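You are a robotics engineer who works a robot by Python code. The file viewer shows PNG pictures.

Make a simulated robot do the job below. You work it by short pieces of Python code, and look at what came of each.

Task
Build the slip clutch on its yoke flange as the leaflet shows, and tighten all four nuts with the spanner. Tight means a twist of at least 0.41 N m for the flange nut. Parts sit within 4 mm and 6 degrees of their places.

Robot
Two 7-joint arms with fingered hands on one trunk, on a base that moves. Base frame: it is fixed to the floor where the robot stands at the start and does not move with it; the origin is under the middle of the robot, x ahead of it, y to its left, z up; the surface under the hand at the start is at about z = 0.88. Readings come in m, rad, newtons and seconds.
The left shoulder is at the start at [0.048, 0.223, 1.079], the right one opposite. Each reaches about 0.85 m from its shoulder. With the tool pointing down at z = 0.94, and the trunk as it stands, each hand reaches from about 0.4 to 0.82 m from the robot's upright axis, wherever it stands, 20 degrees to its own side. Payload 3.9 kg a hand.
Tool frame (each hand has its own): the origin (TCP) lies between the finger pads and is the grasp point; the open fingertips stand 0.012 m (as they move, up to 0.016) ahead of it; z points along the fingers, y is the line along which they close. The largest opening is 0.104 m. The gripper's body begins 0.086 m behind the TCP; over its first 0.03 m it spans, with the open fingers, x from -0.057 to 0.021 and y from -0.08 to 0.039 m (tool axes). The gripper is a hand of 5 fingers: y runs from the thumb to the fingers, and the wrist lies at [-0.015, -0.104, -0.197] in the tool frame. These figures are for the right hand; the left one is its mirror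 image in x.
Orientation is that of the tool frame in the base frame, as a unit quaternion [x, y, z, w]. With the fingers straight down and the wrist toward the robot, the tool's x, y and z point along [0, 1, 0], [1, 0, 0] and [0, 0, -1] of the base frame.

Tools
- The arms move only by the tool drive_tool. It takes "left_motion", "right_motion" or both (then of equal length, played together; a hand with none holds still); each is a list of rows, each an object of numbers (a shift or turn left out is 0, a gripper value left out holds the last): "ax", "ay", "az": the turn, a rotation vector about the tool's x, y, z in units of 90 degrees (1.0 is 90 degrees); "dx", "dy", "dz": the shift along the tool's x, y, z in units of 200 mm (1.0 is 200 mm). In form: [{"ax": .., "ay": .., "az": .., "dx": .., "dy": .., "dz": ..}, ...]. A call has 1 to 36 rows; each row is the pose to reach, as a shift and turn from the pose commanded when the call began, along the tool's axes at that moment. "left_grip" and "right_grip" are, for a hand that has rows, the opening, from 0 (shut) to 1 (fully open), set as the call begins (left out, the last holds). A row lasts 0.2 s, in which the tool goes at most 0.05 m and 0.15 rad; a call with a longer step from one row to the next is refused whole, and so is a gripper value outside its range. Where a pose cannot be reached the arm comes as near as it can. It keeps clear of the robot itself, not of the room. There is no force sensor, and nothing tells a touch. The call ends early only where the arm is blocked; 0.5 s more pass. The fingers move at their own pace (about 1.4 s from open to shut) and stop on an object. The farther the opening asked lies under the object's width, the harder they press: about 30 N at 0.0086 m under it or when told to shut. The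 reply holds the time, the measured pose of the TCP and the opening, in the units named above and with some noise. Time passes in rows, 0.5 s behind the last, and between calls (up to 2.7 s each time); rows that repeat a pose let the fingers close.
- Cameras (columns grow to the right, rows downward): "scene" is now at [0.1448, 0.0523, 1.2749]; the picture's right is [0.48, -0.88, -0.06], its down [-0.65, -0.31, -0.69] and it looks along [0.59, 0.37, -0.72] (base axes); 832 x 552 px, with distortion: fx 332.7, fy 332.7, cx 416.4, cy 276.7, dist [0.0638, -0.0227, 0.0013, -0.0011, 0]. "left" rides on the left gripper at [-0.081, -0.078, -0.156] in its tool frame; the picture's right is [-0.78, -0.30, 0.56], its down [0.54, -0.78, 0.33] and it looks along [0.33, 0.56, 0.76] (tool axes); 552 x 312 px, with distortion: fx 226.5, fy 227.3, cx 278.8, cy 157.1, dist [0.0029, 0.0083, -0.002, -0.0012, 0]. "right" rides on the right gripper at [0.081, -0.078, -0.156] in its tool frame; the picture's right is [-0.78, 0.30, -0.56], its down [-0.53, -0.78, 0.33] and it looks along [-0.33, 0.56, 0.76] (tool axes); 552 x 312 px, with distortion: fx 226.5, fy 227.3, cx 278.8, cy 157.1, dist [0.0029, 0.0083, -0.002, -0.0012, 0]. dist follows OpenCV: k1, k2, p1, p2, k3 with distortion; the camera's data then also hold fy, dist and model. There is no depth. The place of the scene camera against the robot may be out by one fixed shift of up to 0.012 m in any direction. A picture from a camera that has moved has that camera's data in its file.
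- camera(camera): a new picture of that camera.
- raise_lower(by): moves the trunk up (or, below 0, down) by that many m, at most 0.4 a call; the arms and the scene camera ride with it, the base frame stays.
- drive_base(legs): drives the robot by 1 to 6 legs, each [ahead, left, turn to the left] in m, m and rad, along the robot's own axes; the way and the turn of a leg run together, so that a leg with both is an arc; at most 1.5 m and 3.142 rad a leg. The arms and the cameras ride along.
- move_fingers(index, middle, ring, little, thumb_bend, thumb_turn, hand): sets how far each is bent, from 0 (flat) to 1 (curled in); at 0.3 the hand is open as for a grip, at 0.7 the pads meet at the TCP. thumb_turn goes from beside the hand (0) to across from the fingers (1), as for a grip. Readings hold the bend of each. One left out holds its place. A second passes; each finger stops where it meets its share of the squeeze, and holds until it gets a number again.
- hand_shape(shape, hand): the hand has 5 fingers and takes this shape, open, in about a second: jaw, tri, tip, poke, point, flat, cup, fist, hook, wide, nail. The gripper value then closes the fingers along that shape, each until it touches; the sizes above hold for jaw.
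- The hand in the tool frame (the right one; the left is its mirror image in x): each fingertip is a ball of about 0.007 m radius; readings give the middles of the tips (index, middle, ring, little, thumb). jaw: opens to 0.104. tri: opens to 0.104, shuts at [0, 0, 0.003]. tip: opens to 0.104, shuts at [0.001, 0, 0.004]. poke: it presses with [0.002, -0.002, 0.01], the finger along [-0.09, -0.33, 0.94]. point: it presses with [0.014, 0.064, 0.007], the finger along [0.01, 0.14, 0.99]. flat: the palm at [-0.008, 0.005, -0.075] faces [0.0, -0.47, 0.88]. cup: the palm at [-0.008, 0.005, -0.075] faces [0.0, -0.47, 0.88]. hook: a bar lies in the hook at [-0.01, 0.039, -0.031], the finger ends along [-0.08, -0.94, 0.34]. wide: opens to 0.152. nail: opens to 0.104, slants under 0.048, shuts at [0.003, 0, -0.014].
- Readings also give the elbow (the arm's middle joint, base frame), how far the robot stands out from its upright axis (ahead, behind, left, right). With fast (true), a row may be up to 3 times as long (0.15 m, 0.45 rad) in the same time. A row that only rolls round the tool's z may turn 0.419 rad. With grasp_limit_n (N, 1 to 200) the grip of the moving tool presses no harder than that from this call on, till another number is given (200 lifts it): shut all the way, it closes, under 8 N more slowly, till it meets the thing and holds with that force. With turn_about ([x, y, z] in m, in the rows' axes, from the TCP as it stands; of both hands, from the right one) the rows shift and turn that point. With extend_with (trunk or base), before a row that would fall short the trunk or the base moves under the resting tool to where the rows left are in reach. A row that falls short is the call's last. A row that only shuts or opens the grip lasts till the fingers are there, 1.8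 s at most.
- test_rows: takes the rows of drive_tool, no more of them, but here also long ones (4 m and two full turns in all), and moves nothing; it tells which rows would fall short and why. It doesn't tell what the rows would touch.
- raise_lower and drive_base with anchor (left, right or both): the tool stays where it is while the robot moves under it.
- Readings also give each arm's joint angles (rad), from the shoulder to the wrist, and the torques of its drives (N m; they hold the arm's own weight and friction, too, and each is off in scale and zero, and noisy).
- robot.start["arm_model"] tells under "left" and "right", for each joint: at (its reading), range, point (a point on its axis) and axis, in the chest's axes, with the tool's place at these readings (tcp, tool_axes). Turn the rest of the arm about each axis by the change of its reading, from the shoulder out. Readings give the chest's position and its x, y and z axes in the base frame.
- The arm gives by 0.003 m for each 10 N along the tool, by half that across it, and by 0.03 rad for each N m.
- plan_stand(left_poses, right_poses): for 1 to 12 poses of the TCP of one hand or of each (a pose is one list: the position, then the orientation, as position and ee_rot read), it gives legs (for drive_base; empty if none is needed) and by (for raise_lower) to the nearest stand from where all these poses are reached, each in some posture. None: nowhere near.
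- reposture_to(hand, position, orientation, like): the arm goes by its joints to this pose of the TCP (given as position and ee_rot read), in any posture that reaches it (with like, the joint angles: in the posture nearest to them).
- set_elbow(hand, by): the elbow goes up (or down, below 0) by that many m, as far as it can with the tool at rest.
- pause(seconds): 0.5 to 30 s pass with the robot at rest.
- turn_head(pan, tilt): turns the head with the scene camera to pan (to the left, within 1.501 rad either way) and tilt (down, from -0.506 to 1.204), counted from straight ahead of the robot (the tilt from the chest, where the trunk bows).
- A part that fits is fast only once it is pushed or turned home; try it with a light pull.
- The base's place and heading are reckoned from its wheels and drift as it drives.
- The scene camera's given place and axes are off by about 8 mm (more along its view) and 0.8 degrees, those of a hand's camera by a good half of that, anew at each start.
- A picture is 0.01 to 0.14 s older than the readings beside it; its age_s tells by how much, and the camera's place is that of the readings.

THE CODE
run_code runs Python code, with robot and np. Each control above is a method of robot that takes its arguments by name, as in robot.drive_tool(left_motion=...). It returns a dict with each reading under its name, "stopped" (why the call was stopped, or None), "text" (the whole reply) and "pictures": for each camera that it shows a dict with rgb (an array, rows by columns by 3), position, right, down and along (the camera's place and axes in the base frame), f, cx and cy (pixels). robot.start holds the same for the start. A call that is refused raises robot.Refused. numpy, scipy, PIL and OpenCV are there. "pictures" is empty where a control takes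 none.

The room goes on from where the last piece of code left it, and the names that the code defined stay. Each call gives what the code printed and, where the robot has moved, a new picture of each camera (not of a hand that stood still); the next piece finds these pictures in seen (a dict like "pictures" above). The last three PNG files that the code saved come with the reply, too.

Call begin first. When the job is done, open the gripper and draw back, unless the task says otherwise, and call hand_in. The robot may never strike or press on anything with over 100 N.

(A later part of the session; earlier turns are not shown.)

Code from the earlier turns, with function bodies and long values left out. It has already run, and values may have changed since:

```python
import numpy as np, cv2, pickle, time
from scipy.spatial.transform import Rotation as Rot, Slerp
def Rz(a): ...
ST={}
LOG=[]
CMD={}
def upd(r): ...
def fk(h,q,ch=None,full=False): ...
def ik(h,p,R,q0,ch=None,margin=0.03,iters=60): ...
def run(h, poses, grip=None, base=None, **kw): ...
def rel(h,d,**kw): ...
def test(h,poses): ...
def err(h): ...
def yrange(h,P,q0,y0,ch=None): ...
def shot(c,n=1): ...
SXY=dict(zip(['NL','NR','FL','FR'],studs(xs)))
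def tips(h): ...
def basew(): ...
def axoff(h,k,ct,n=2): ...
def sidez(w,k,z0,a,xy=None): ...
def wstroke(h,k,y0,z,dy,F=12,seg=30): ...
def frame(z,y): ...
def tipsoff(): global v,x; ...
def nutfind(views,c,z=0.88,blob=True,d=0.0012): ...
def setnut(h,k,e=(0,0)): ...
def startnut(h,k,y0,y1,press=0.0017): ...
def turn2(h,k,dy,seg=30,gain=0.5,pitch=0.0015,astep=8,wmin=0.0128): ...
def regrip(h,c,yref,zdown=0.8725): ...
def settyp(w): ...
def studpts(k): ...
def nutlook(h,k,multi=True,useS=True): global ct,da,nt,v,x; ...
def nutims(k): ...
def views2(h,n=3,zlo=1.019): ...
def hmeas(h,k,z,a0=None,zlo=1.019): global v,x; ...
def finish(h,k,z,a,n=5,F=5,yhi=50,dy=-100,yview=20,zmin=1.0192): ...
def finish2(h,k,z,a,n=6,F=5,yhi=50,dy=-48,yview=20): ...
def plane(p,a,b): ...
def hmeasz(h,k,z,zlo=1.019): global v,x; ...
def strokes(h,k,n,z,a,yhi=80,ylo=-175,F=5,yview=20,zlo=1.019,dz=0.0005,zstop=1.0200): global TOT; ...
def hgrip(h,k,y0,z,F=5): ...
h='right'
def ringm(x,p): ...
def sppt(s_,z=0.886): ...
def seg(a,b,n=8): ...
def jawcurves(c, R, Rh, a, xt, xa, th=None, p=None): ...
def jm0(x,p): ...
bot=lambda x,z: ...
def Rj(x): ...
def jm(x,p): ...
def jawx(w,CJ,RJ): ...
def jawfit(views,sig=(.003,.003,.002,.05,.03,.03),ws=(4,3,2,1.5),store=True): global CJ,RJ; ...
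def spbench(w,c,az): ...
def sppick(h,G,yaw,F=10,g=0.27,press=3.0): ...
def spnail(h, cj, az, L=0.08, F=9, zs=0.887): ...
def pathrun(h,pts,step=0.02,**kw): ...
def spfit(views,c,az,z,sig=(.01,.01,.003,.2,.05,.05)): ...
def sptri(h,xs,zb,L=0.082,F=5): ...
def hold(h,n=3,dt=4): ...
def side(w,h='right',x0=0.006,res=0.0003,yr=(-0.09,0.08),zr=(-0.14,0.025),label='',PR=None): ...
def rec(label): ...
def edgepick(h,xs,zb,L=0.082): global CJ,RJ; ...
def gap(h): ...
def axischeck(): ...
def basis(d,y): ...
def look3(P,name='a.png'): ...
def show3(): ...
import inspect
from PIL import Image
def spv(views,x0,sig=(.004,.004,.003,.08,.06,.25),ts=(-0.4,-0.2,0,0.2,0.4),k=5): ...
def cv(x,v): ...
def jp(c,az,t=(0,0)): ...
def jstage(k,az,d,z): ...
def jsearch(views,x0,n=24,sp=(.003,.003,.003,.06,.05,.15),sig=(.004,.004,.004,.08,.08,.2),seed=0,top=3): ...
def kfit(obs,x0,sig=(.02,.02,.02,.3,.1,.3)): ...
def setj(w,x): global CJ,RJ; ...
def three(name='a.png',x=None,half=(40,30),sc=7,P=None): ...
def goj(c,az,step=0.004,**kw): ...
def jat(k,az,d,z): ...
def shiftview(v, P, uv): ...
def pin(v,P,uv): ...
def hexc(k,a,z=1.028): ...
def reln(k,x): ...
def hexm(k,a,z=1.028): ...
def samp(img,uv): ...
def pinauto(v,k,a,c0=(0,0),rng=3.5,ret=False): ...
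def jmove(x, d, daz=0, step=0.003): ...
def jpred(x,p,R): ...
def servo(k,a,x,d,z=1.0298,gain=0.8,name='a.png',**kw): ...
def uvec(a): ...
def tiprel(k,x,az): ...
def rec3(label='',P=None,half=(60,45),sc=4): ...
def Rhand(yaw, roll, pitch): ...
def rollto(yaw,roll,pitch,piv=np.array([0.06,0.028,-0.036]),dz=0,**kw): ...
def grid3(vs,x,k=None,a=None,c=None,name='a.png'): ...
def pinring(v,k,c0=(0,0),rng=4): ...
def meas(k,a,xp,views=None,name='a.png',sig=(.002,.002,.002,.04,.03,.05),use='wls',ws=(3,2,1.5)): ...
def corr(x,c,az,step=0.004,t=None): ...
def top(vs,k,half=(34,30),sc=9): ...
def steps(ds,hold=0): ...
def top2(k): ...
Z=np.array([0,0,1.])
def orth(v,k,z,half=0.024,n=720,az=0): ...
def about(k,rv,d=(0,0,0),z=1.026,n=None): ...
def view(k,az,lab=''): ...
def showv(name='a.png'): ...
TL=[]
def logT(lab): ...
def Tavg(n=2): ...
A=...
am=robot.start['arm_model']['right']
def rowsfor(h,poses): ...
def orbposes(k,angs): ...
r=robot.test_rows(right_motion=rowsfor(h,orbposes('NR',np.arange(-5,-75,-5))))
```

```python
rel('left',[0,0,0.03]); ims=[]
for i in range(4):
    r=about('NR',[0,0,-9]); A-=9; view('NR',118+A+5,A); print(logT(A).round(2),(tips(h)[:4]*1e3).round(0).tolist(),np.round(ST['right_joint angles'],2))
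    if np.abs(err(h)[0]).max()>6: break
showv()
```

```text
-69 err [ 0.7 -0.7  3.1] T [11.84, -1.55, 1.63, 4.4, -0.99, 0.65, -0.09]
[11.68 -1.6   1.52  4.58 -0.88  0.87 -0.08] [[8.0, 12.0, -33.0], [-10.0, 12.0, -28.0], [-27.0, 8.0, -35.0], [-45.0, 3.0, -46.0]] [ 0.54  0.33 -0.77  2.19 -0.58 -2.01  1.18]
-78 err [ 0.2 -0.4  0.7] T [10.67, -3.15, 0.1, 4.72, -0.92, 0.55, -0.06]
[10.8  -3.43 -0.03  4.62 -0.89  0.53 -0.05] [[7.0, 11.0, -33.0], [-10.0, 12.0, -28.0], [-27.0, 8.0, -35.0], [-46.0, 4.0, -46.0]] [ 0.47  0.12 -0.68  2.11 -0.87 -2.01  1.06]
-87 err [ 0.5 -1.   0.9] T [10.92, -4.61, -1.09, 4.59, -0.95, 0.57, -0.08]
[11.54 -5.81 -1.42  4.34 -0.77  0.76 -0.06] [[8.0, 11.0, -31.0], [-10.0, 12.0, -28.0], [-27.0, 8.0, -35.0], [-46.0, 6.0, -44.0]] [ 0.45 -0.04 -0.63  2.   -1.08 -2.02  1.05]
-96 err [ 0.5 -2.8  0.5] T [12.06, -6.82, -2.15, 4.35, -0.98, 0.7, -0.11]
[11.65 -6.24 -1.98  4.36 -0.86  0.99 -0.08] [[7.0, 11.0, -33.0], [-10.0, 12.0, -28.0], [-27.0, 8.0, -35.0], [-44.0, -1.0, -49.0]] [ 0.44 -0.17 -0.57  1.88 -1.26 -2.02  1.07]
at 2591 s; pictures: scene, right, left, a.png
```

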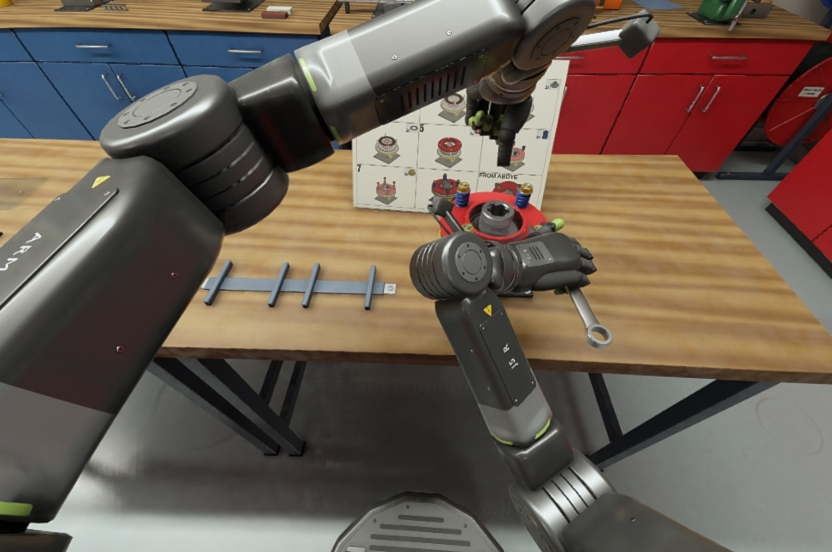

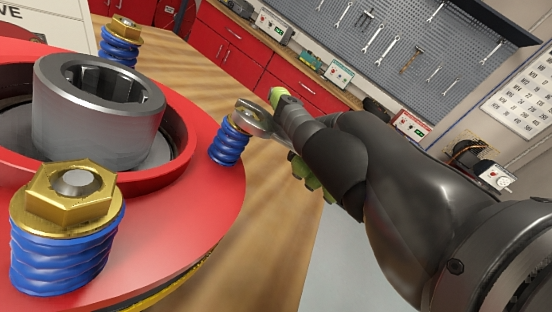

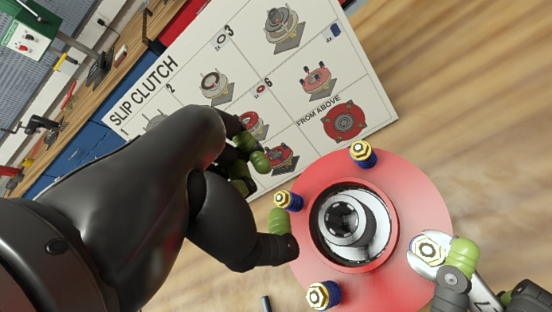

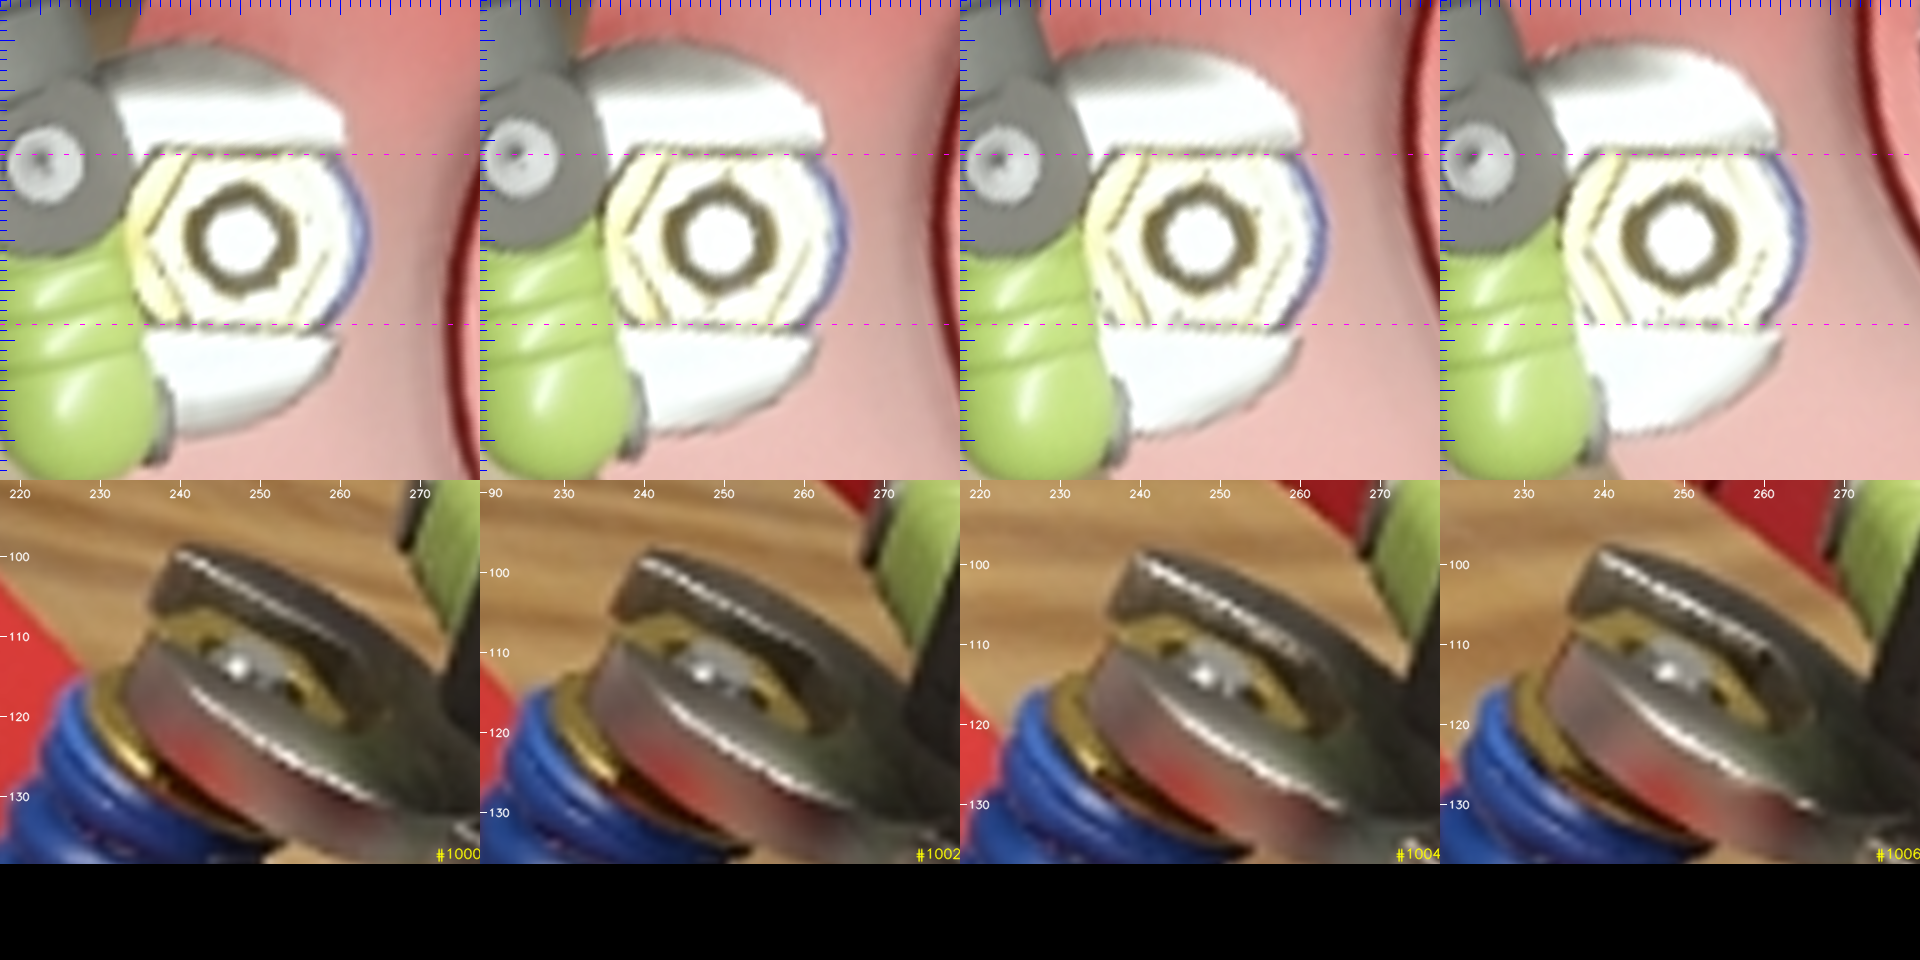

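```python
ims=[]
about('NR',[0,0,4]); view('NR',118+A+5,'back')
steps([0.005*Z]); view('NR',118+A+5,'up5')
steps([0.005*Z]); view('NR',118+A+5,'up10')
steps([0.005*Z]); w,l1=view('NR',118+A+5,'up15'); print((tips(h)[:4]*1e3).round(0).tolist())
showv()
```

```text
back err [ 1.  -0.4  1.3] T [11.73, -4.86, -0.55, 4.35, -1.01, 1.12, -0.16]
up5 err [ 0.6 -0.5  1.2] T [12.48, -5.21, -0.82, 4.84, -1.08, 1.21, -0.1]
up10 err [ 1.6 -1.4  0.9] T [12.9, -6.0, -0.97, 4.59, -0.79, 1.34, -0.08]
up15 err [1.  0.1 0.9] T [12.64, -6.38, -1.42, 4.9, -0.83, 1.19, -0.13]
[[7.0, 11.0, -33.0], [-10.0, 12.0, -28.0], [-27.0, 8.0, -35.0], [-44.0, 4.0, -45.0]]
at 2596 s; pictures: scene, right, a.png
```

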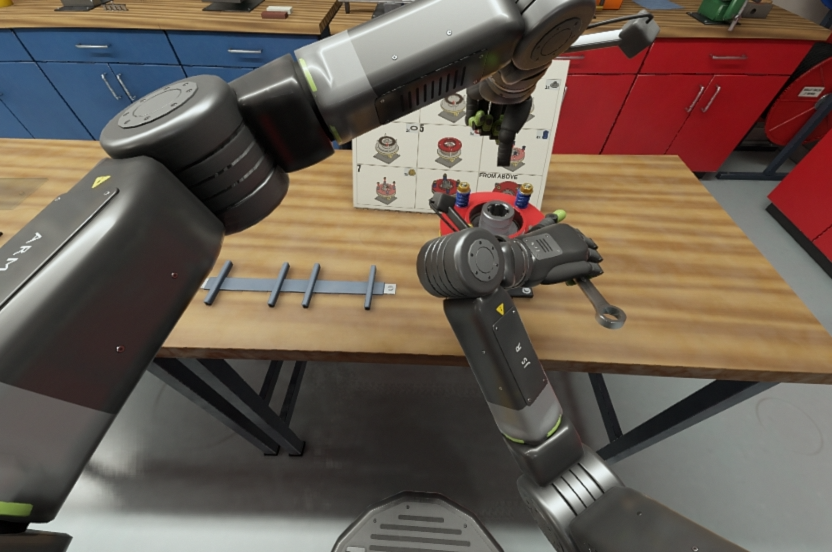

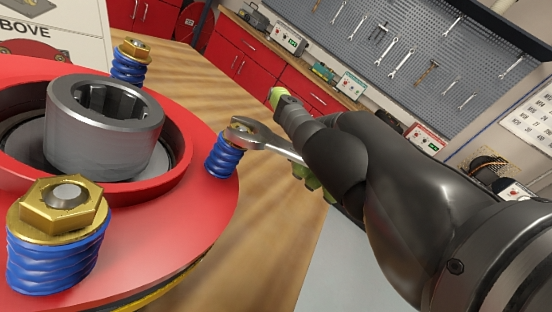

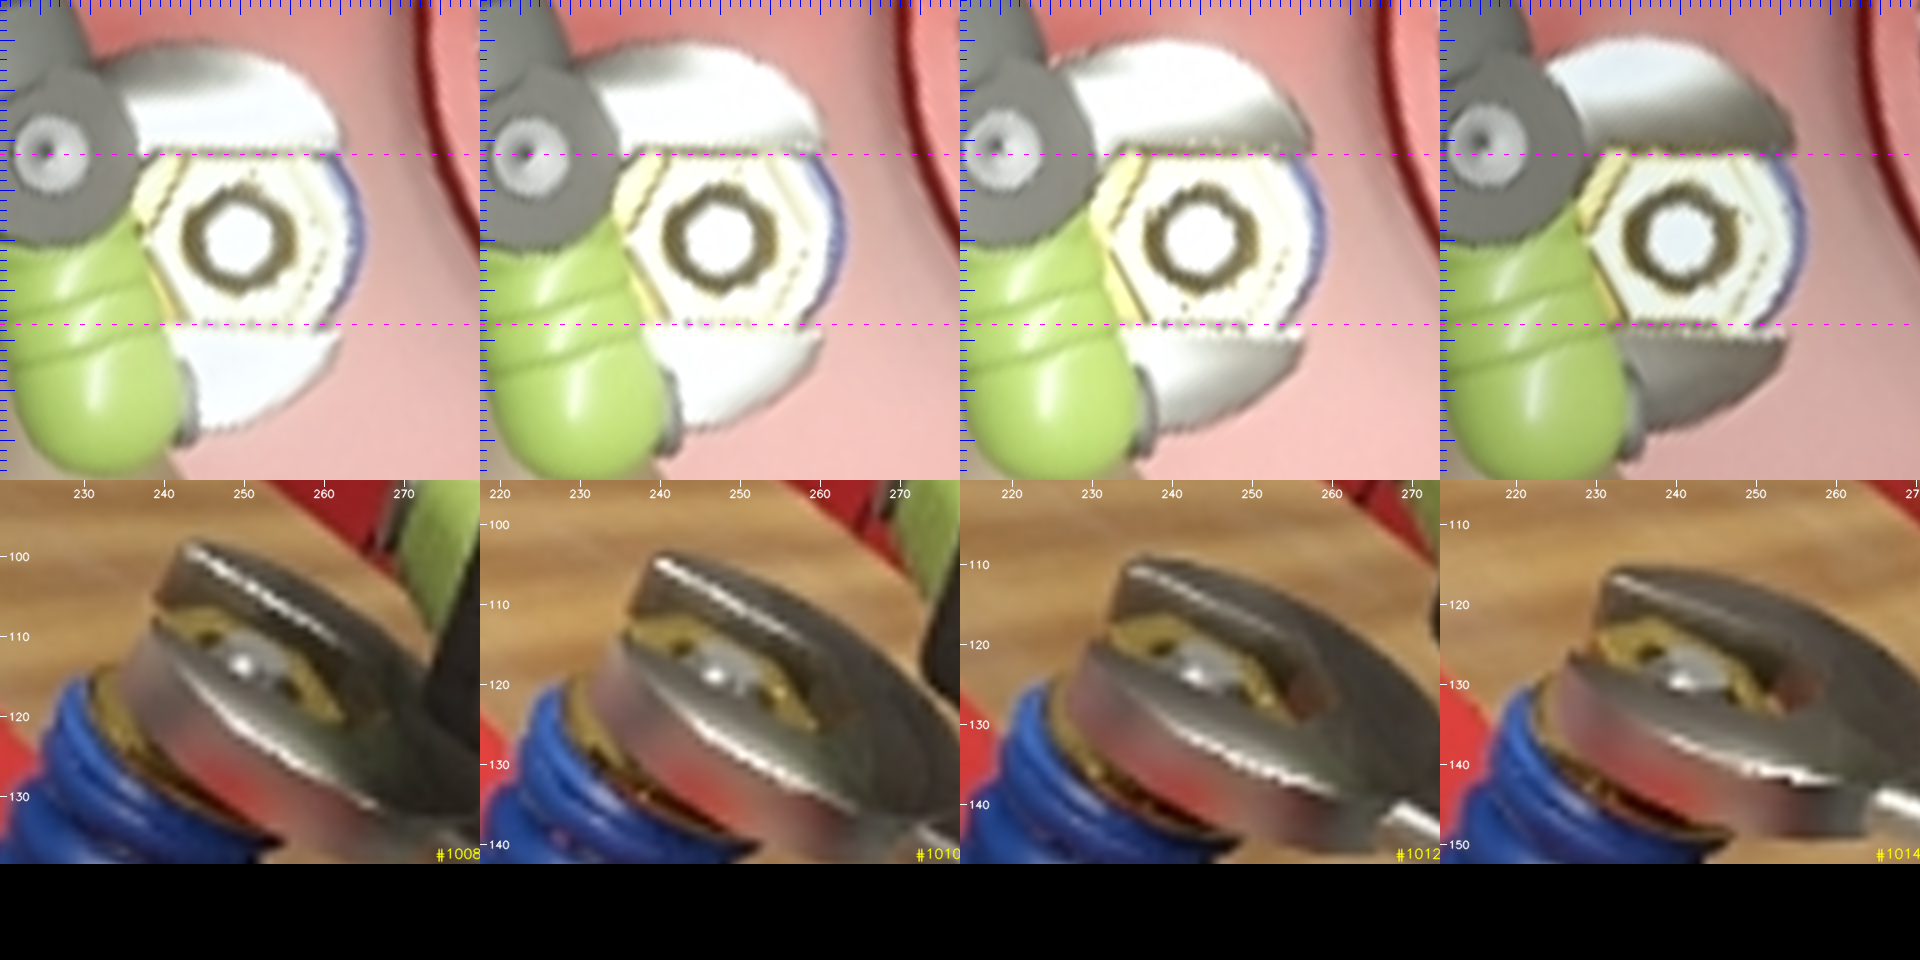

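```python
ims=[]
steps([-0.013*Z]); view('NR',118+A+5,'down')
def Jt(q,P,ch=None):
    Pt,Rt,pts,axs=fk(h,q,ch,True); return np.array([np.cross(a,P-x_) for a,x_ in zip(axs,pts)]),Pt,Rt
for lab,T,q,(p,R) in TL:
    Pc=p+R@np.array([-0.005,0.02,-0.045]); J,Pt,Rt=Jt(q,Pc); r=Pc[:2]-SXY['NR']; t=np.array([r[1],-r[0],0])/np.linalg.norm(r)
    print(lab,'T',T.round(2),'dT/N',(J@t).round(2),'lever %.0f'%(np.linalg.norm(r)*1e3),((Pt-p)*1e3).round(0))
showv()
print(len(LOG),LOG[-1]['st'].keys() if isinstance(LOG,list) else '')
```

```text
down err [-0.   0.6  2.8] T [11.47, -5.36, -1.36, 4.3, -0.65, 0.95, -0.16]
0 T [11.85  4.36  7.12  1.48 -0.44  1.08 -0.12] dT/N [-0.16  0.15 -0.14  0.15  0.03 -0.02 -0.01] lever 67 [ 0. -1. -2.]
-4 T [11.44  4.92  6.44  2.28 -0.32  1.02 -0.16] dT/N [-0.17  0.13 -0.14  0.17  0.04 -0.01 -0.01] lever 68 [-1. -1.  0.]
-8 T [11.08  4.85  6.72  2.34 -0.62  0.79 -0.08] dT/N [-0.17  0.08 -0.15  0.2   0.05 -0.   -0.01] lever 68 [ 0. -1.  0.]
-12 T [10.62  5.54  6.41  2.46 -0.62  0.8  -0.14] dT/N [-0.17  0.05 -0.15  0.22  0.05  0.01 -0.01] lever 68 [-0. -0. -0.]
-17 T [10.96  5.46  6.09  2.88 -0.75  0.67 -0.14] dT/N [-0.17  0.01 -0.15  0.25  0.06  0.01 -0.01] lever 68 [ 0. -0. -0.]
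-22 T [10.61  4.51  5.8   3.28 -0.81  0.73 -0.12] dT/N [-0.17 -0.04 -0.16  0.28  0.07  0.02 -0.01] lever 67 [-0. -1. -0.]
-27 T [10.57  4.3   5.48  3.42 -0.88  0.56 -0.14] dT/N [-0.17 -0.07 -0.16  0.29  0.07  0.02 -0.01] lever 68 [-1. -0. -1.]
-32 T [11.14  3.53  5.61  3.78 -1.08  0.59 -0.08] dT/N [-0.17 -0.11 -0.17  0.3   0.08  0.03 -0.01] lever 68 [-0.  0.  2.]
-39 T [10.71  2.99  4.82  3.94 -1.02  0.68 -0.12] dT/N [-0.16 -0.16 -0.17  0.31  0.08  0.03 -0.01] lever 68 [-1.  0.  0.]
-46 T [11.4   2.22  4.8   3.95 -1.23  0.49 -0.08] dT/N [-0.15 -0.21 -0.17  0.3   0.08  0.03 -0.01] lever 69 [-1.  1. -3.]
-53 T [11.84  1.14  4.32  4.27 -1.05  0.43 -0.11] dT/N [-0.14 -0.26 -0.17  0.28  0.08  0.04 -0.01] lever 68 [-1.  1. -0.]
-60 T [12.24  0.28  4.06  4.26 -1.08  0.35 -0.08] dT/N [-0.13 -0.3  -0.17  0.26  0.08  0.04 -0.01] lever 67 [-1. -0.  1.]
-69 T [11.68 -1.6   1.52  4.58 -0.88  0.87 -0.08] dT/N [-0.11 -0.29 -0.26  0.16  0.08  0.01 -0.01] lever 68 [ 0. -1.  2.]
-78 T [10.8  -3.43 -0.03  4.62 -0.89  0.53 -0.05] dT/N [-0.08 -0.3  -0.29  0.08  0.09 -0.   -0.01] lever 68 [-0. -2.  2.]
-87 T [11.54 -5.81 -1.42  4.34 -0.77  0.76 -0.06] dT/N [-0.07 -0.31 -0.3   0.03  0.08 -0.01 -0.01] lever 68 [-1. -1.  2.]
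-96 T [11.65 -6.24 -1.98  4.36 -0.86  0.99 -0.08] dT/N [-0.04 -0.32 -0.3  -0.02  0.08 -0.   -0.01] lever 68 [-0. -1.  1.]
1018 dict_keys(['stopped', 't', 'left_position', 'left_ee_rot', 'left_width', 'left_shape', 'left_bend', 'left_fingertips', 'left_joint angles', 'left_joint torques', 'left_elbow', 'right_position', 'right_ee_rot', 'right_width', 'right_shape', 'right_bend', 'right_fingertips', 'right_joint angles', 'right_joint torques', 'right_elbow', 'trunk travel left (down, up)', 'robot x, y, heading', 'stands out', 'chest position', 'chest axes', 'head pan, tilt', 'taken', "left joints allow a turn about the tool's z of", "right joints allow a turn about the tool's z of", 'stopped in row 3 (right hand)'])
at 2598 s; pictures: scene, right, a.png
```

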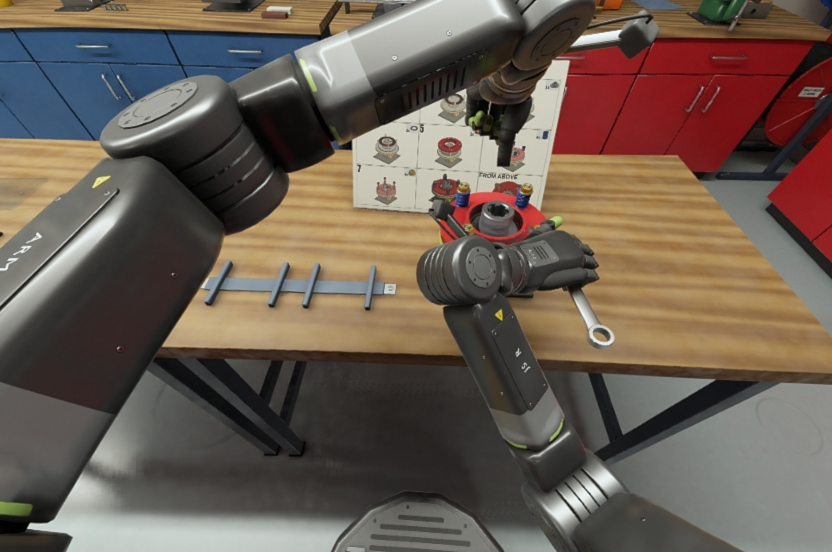

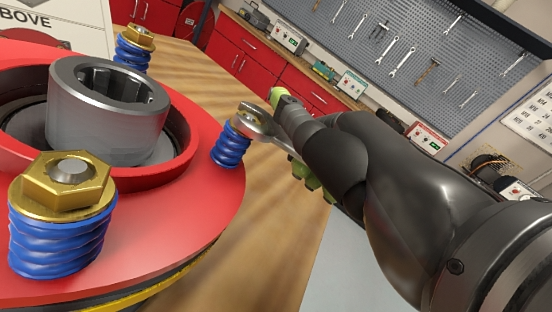

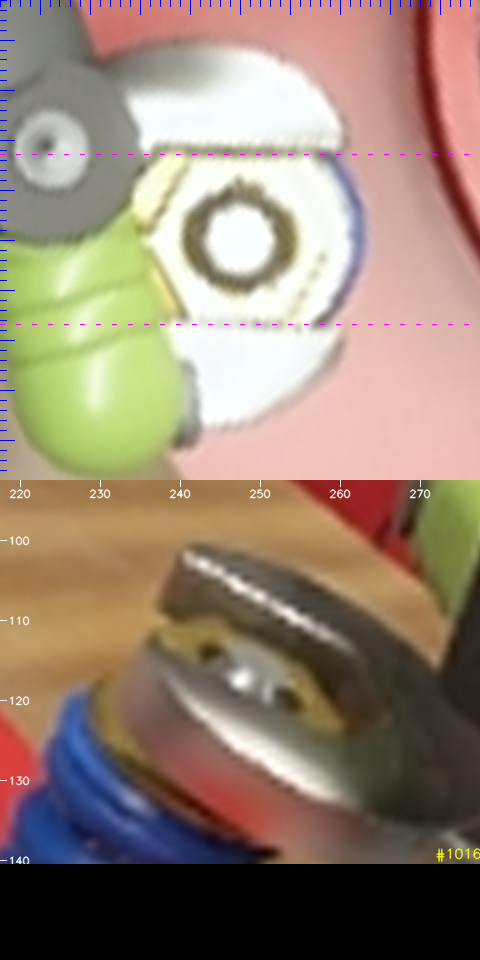

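```python
ims=[]
for i in range(3):
    about('NR',[0,0,2.5]); view('NR',118+A+5,'rev'); print((tips(h)[:4]*1e3).round(0).tolist())
steps([0.006*Z]); view('NR',118+A+5,'up6')
showv()
```

```text
rev err [0.5 0.5 1. ] T [10.96, -4.1, -0.22, 4.25, -0.87, 1.11, -0.11]
[[7.0, 11.0, -33.0], [-10.0, 12.0, -28.0], [-27.0, 8.0, -35.0], [-43.0, 3.0, -46.0]]
rev err [1.2 1.1 1.6] T [11.8, -4.21, 0.16, 4.22, -1.15, 0.85, -0.15]
[[7.0, 12.0, -33.0], [-10.0, 12.0, -28.0], [-27.0, 8.0, -35.0], [-45.0, 4.0, -45.0]]
rev err [1.4 1.  1. ] T [11.28, -2.86, 0.29, 4.66, -1.13, 1.0, -0.08]
[[7.0, 12.0, -33.0], [-10.0, 12.0, -28.0], [-27.0, 8.0, -35.0], [-44.0, 4.0, -46.0]]
up6 err [1.7 0.8 0.9] T [11.98, -3.94, 0.27, 4.65, -1.06, 1.16, -0.02]
at 2602 s; pictures: scene, right, a.png
```

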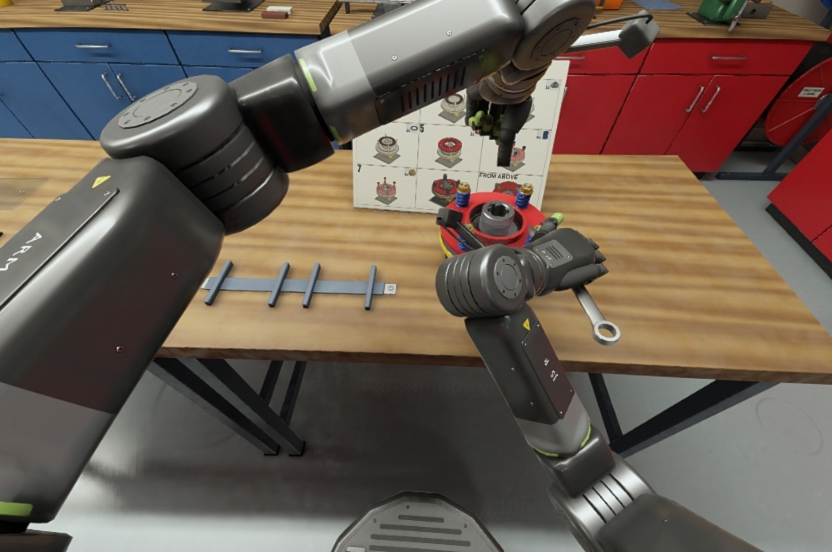

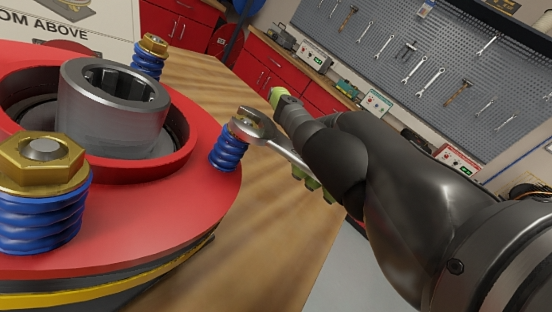

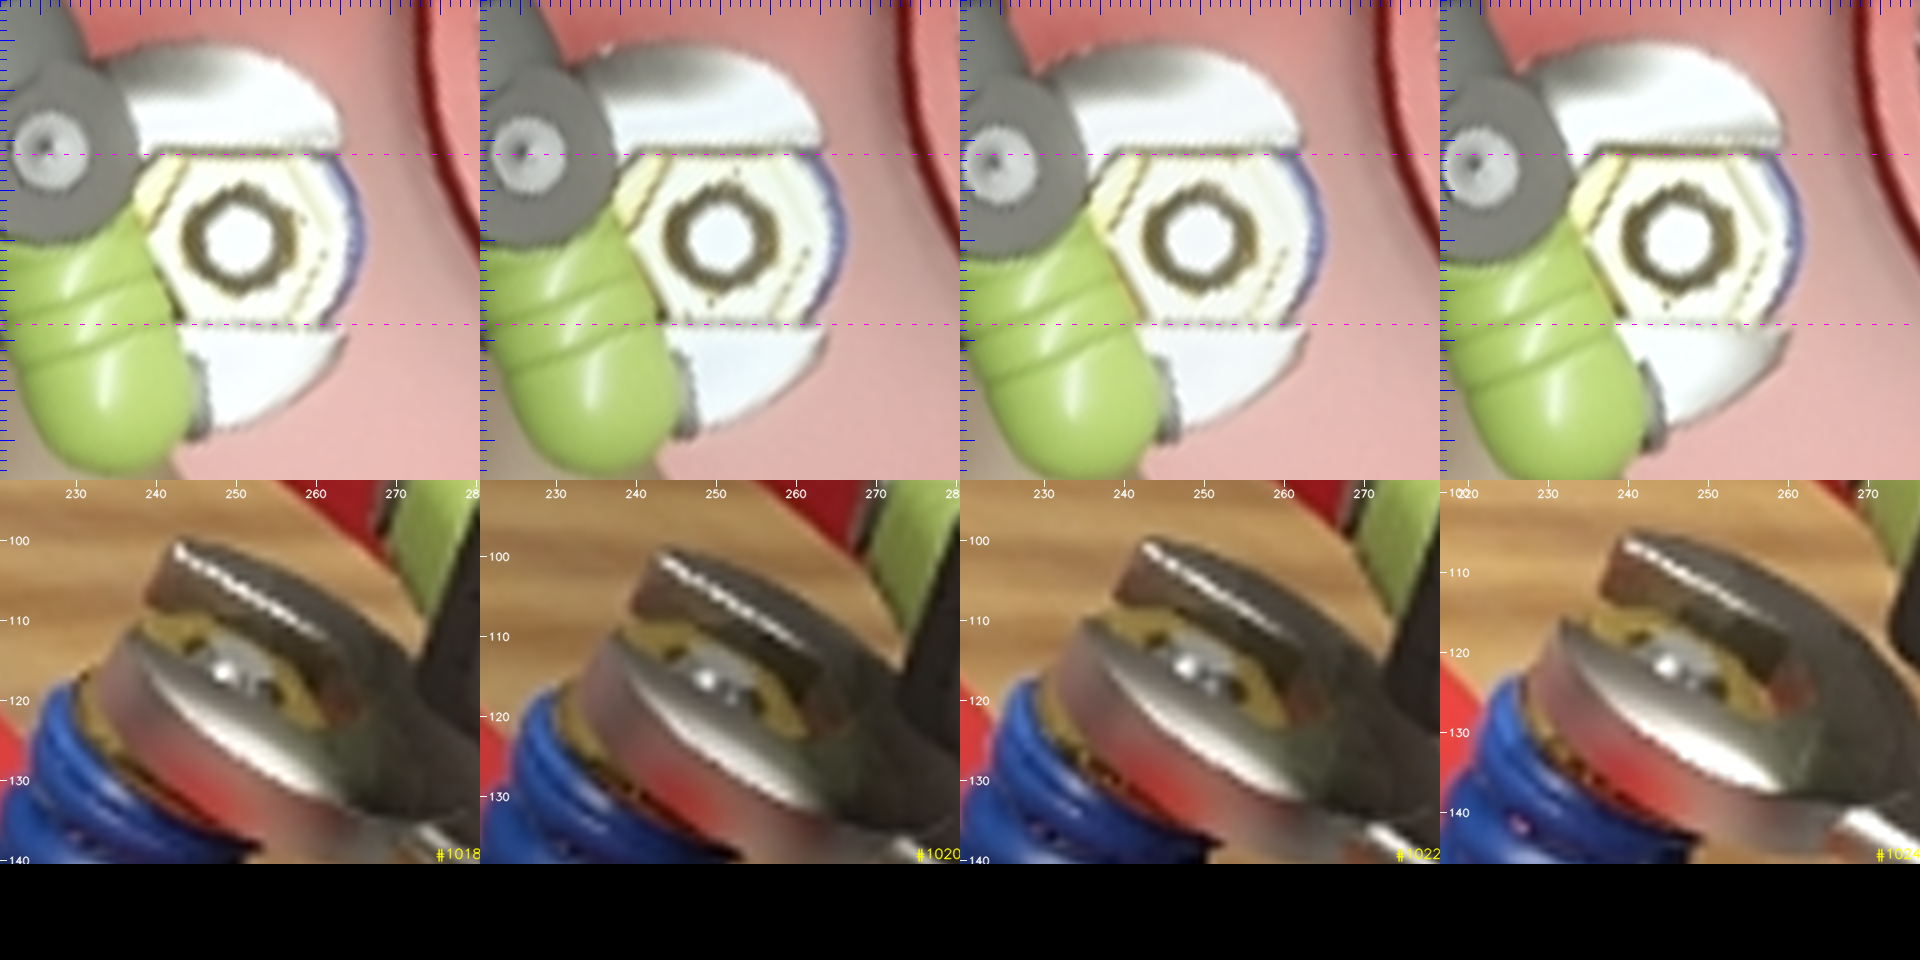

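```python
ims=[]
steps([-0.008*Z]); about('NR',[0,0,-11.5]); view('NR',118+A+5,A); print(logT(A).round(2),(tips(h)[:4]*1e3).round(0).tolist())
w=shot(h,1); print('cam',w['position'].round(3))
for i in range(3):
    r=about('NR',[0,0,-6]); A-=6; w,l1=view('NR',118+A+5,A); print(logT(A).round(2),(tips(h)[:4]*1e3).round(0).tolist(),np.round(ST['right_joint angles'],2),'cam',w['position'].round(3))
    if np.abs(err(h)[0]).max()>6: break
showv()
```

```text
-96 err [-0.6 -1.7  0.2] T [11.81, -6.54, -2.1, 4.14, -0.91, 0.69, -0.12]
[11.68 -6.38 -1.66  4.32 -0.86  0.81 -0.11] [[7.0, 10.0, -33.0], [-10.0, 12.0, -28.0], [-27.0, 8.0, -35.0], [-45.0, 5.0, -46.0]]
cam [0.492 0.174 1.093]
STOP None ["right hand out of reach, approached as far as the arm can: row 3 (row 3: the arm would meet the robot's body; short by 0.004 m and 0.07 rad)"]
-102 err [0. 0. 0.] T [11.28, -5.4, -1.92, 4.64, -0.8, 0.93, -0.15]
[11.74 -5.88 -1.64  4.39 -0.88  0.88 -0.13] [[7.0, 10.0, -32.0], [-10.0, 12.0, -28.0], [-27.0, 8.0, -35.0], [-46.0, 4.0, -46.0]] [ 0.44 -0.17 -0.57  1.88 -1.26 -2.02  1.07] cam [0.491 0.175 1.093]
STOP None ["right hand out of reach, approached as far as the arm can: row 3 (row 3: the arm would meet the robot's body; short by 0.004 m and 0.07 rad)"]
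-108 err [0. 0. 0.] T [11.44, -5.79, -1.7, 4.82, -0.81, 1.06, -0.11]
[11.84 -6.06 -1.62  4.22 -0.92  1.   -0.14] [[6.0, 10.0, -33.0], [-10.0, 12.0, -28.0], [-27.0, 8.0, -35.0], [-44.0, 4.0, -45.0]] [ 0.44 -0.17 -0.57  1.88 -1.26 -2.02  1.07] cam [0.492 0.175 1.092]
STOP None ["right hand out of reach, approached as far as the arm can: row 3 (row 3: the arm would meet the robot's body; short by 0.003 m and 0.07 rad)"]
-114 err [0. 0. 0.] T [11.77, -5.9, -1.75, 4.51, -0.91, 0.95, -0.15]
[11.93 -6.08 -1.62  4.31 -0.96  0.9  -0.09] [[8.0, 10.0, -33.0], [-10.0, 12.0, -28.0], [-27.0, 8.0, -35.0], [-44.0, 4.0, -46.0]] [ 0.44 -0.17 -0.57  1.88 -1.26 -2.02  1.07] cam [0.492 0.175 1.092]
at 2613 s; pictures: scene, right, a.png
```

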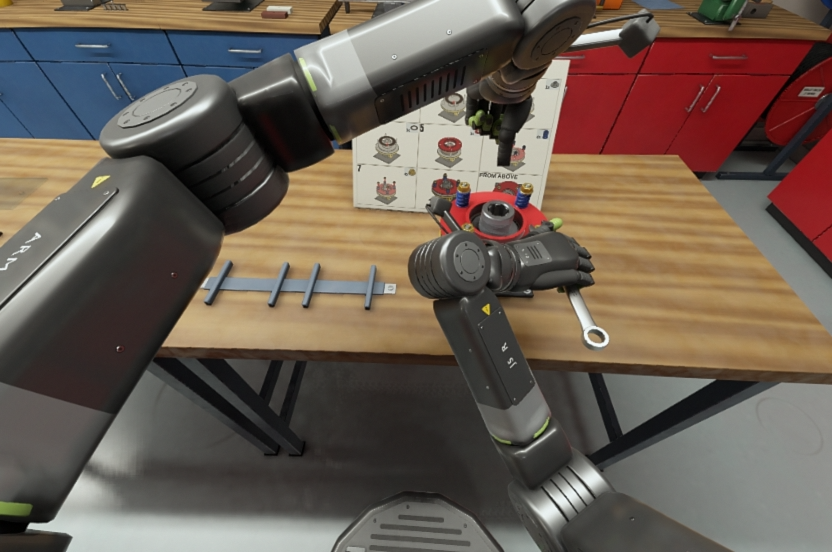

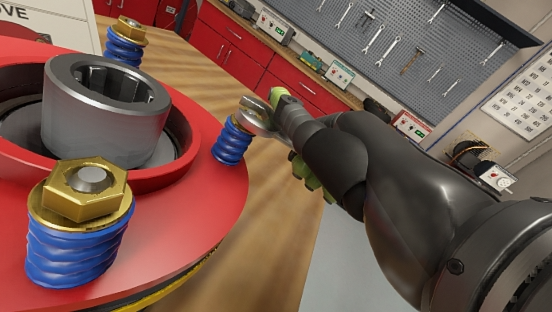

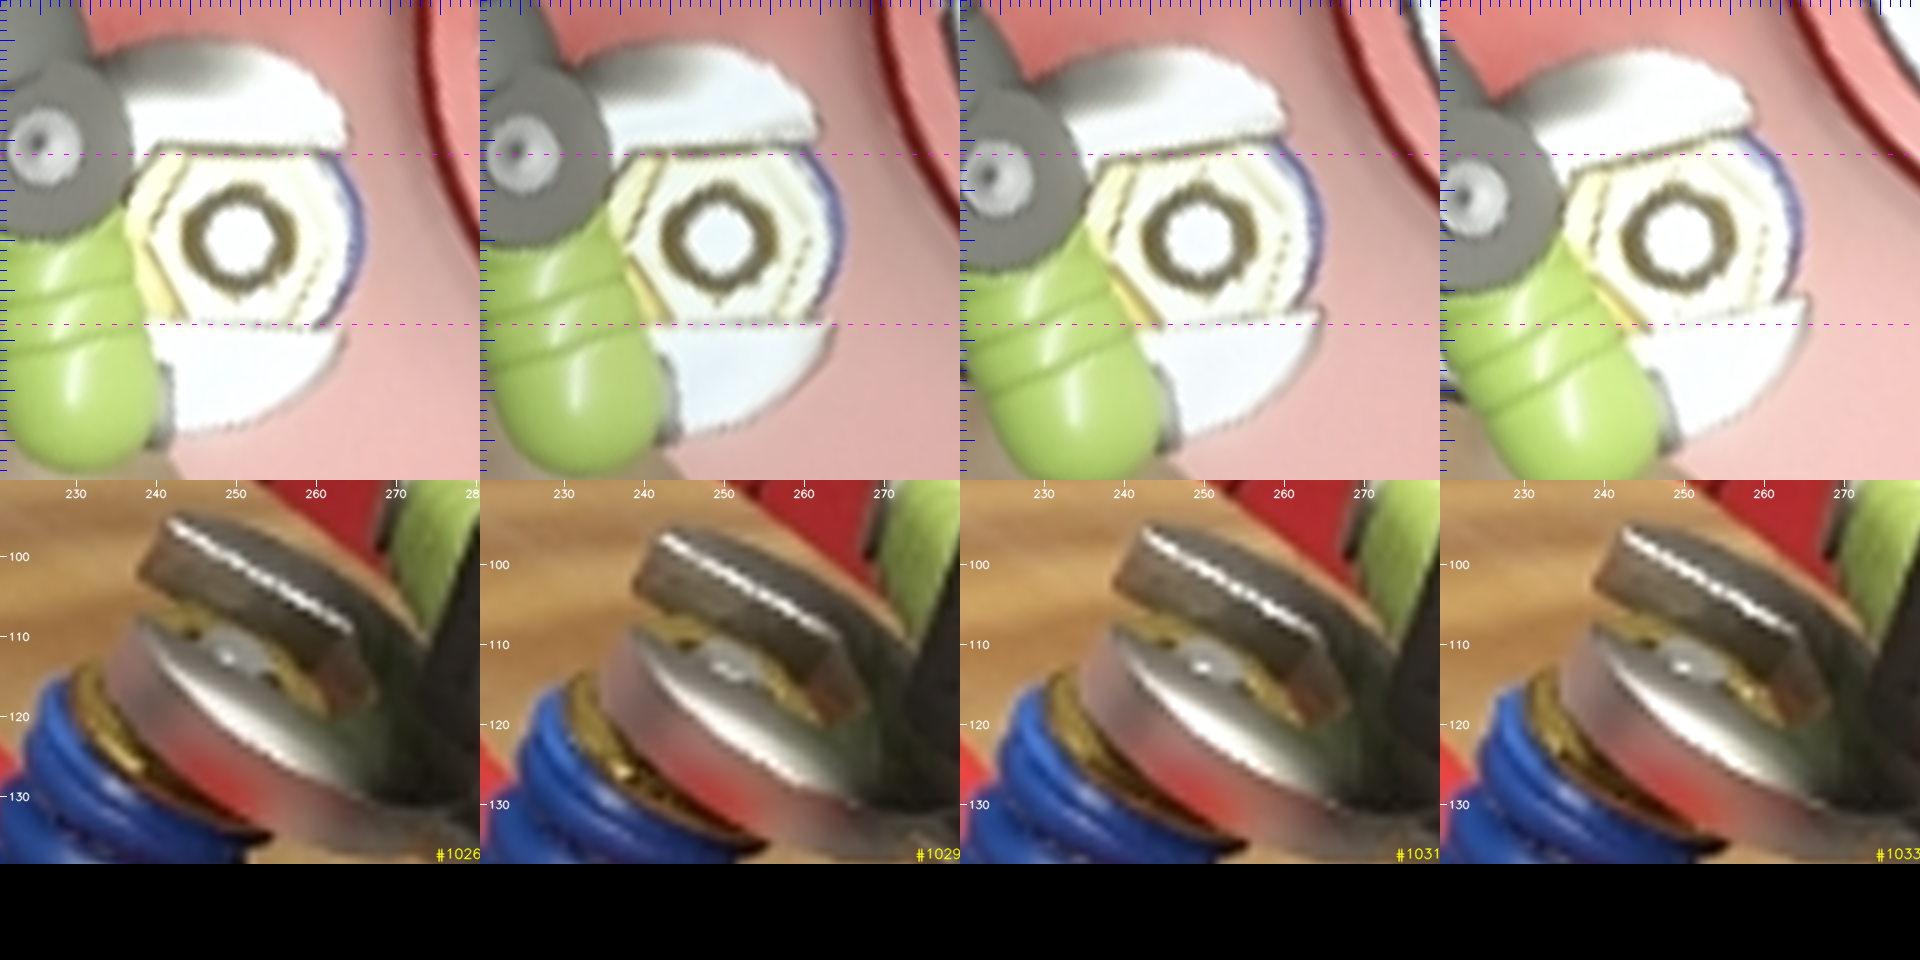

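```python
A=-96; ims=[]
about('NR',[0,0,5]); 
steps([0.007*Z]); view('NR',27,'up7')
steps([-0.009*Z]); view('NR',27,'down')
steps([0.010*Z]); view('NR',27,'up8')
showv()
```

```text
up7 err [-2.1 -0.3 -0.5] T [11.79, -4.75, -0.55, 4.66, -1.12, 0.86, -0.16]
down err [-2.  -1.1  1.3] T [11.05, -4.87, -0.41, 3.91, -0.87, 0.81, -0.08]
up8 err [-1.2 -0.2 -1.4] T [10.76, -3.88, -0.28, 3.93, -0.79, 0.9, -0.07]
at 2620 s; pictures: scene, right, a.png
```

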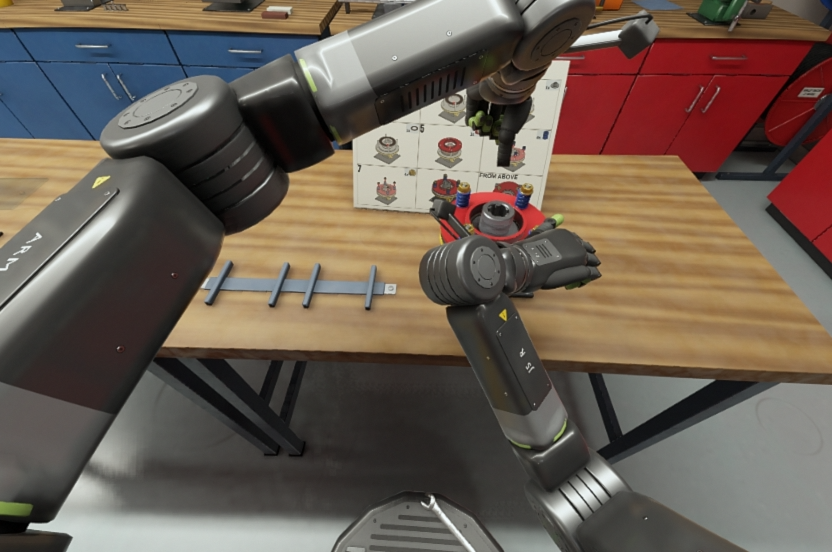

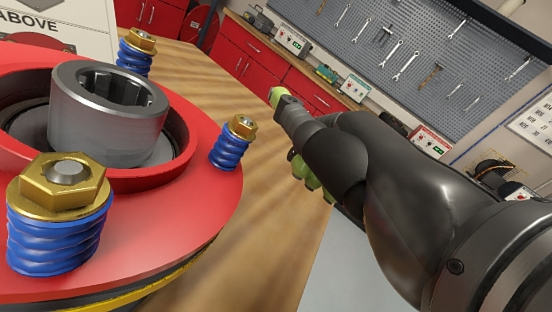

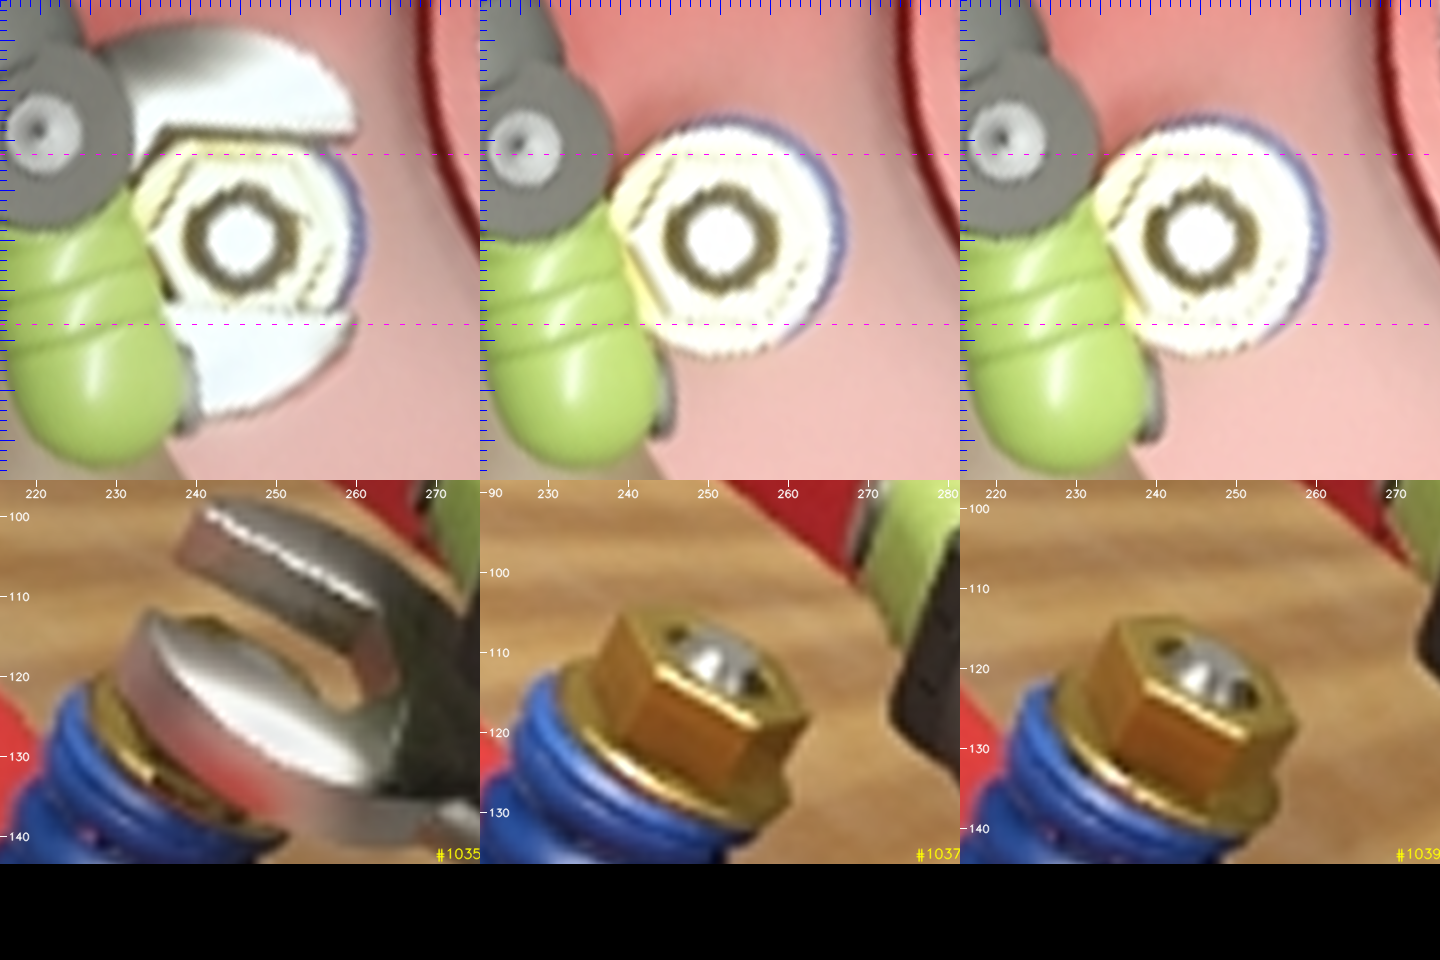

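```python
upd(robot.turn_head(pan=0.0,tilt=1.2))
s=shot('scene',2)
Image.fromarray(s['rgb']).resize((1664,1104)).save('scn.png')
for k in ('trunk travel left (down, up)','robot x, y, heading','stands out','chest position','chest axes','head pan, tilt'): print(k,ST[k])
print(basew(),s['position'])
```

```text
trunk travel left (down, up) [-0.313, 0.079]
robot x, y, heading [-0.0244, 0.1888, 0.277]
stands out [0.64, 0.359, 0.279, 0.284]
chest position [-0.0451, 0.1831, 1.1989]
chest axes [[0.9619, 0.2723, -0.0254], [-0.2723, 0.9622, 0.0003], [0.0245, 0.0066, 0.9997]]
head pan, tilt [0.002, 1.199]
[ 0.0348  0.1855 -0.0068] [0.1044 0.19   1.3499]
at 2621 s; pictures: scene, scn.png
```

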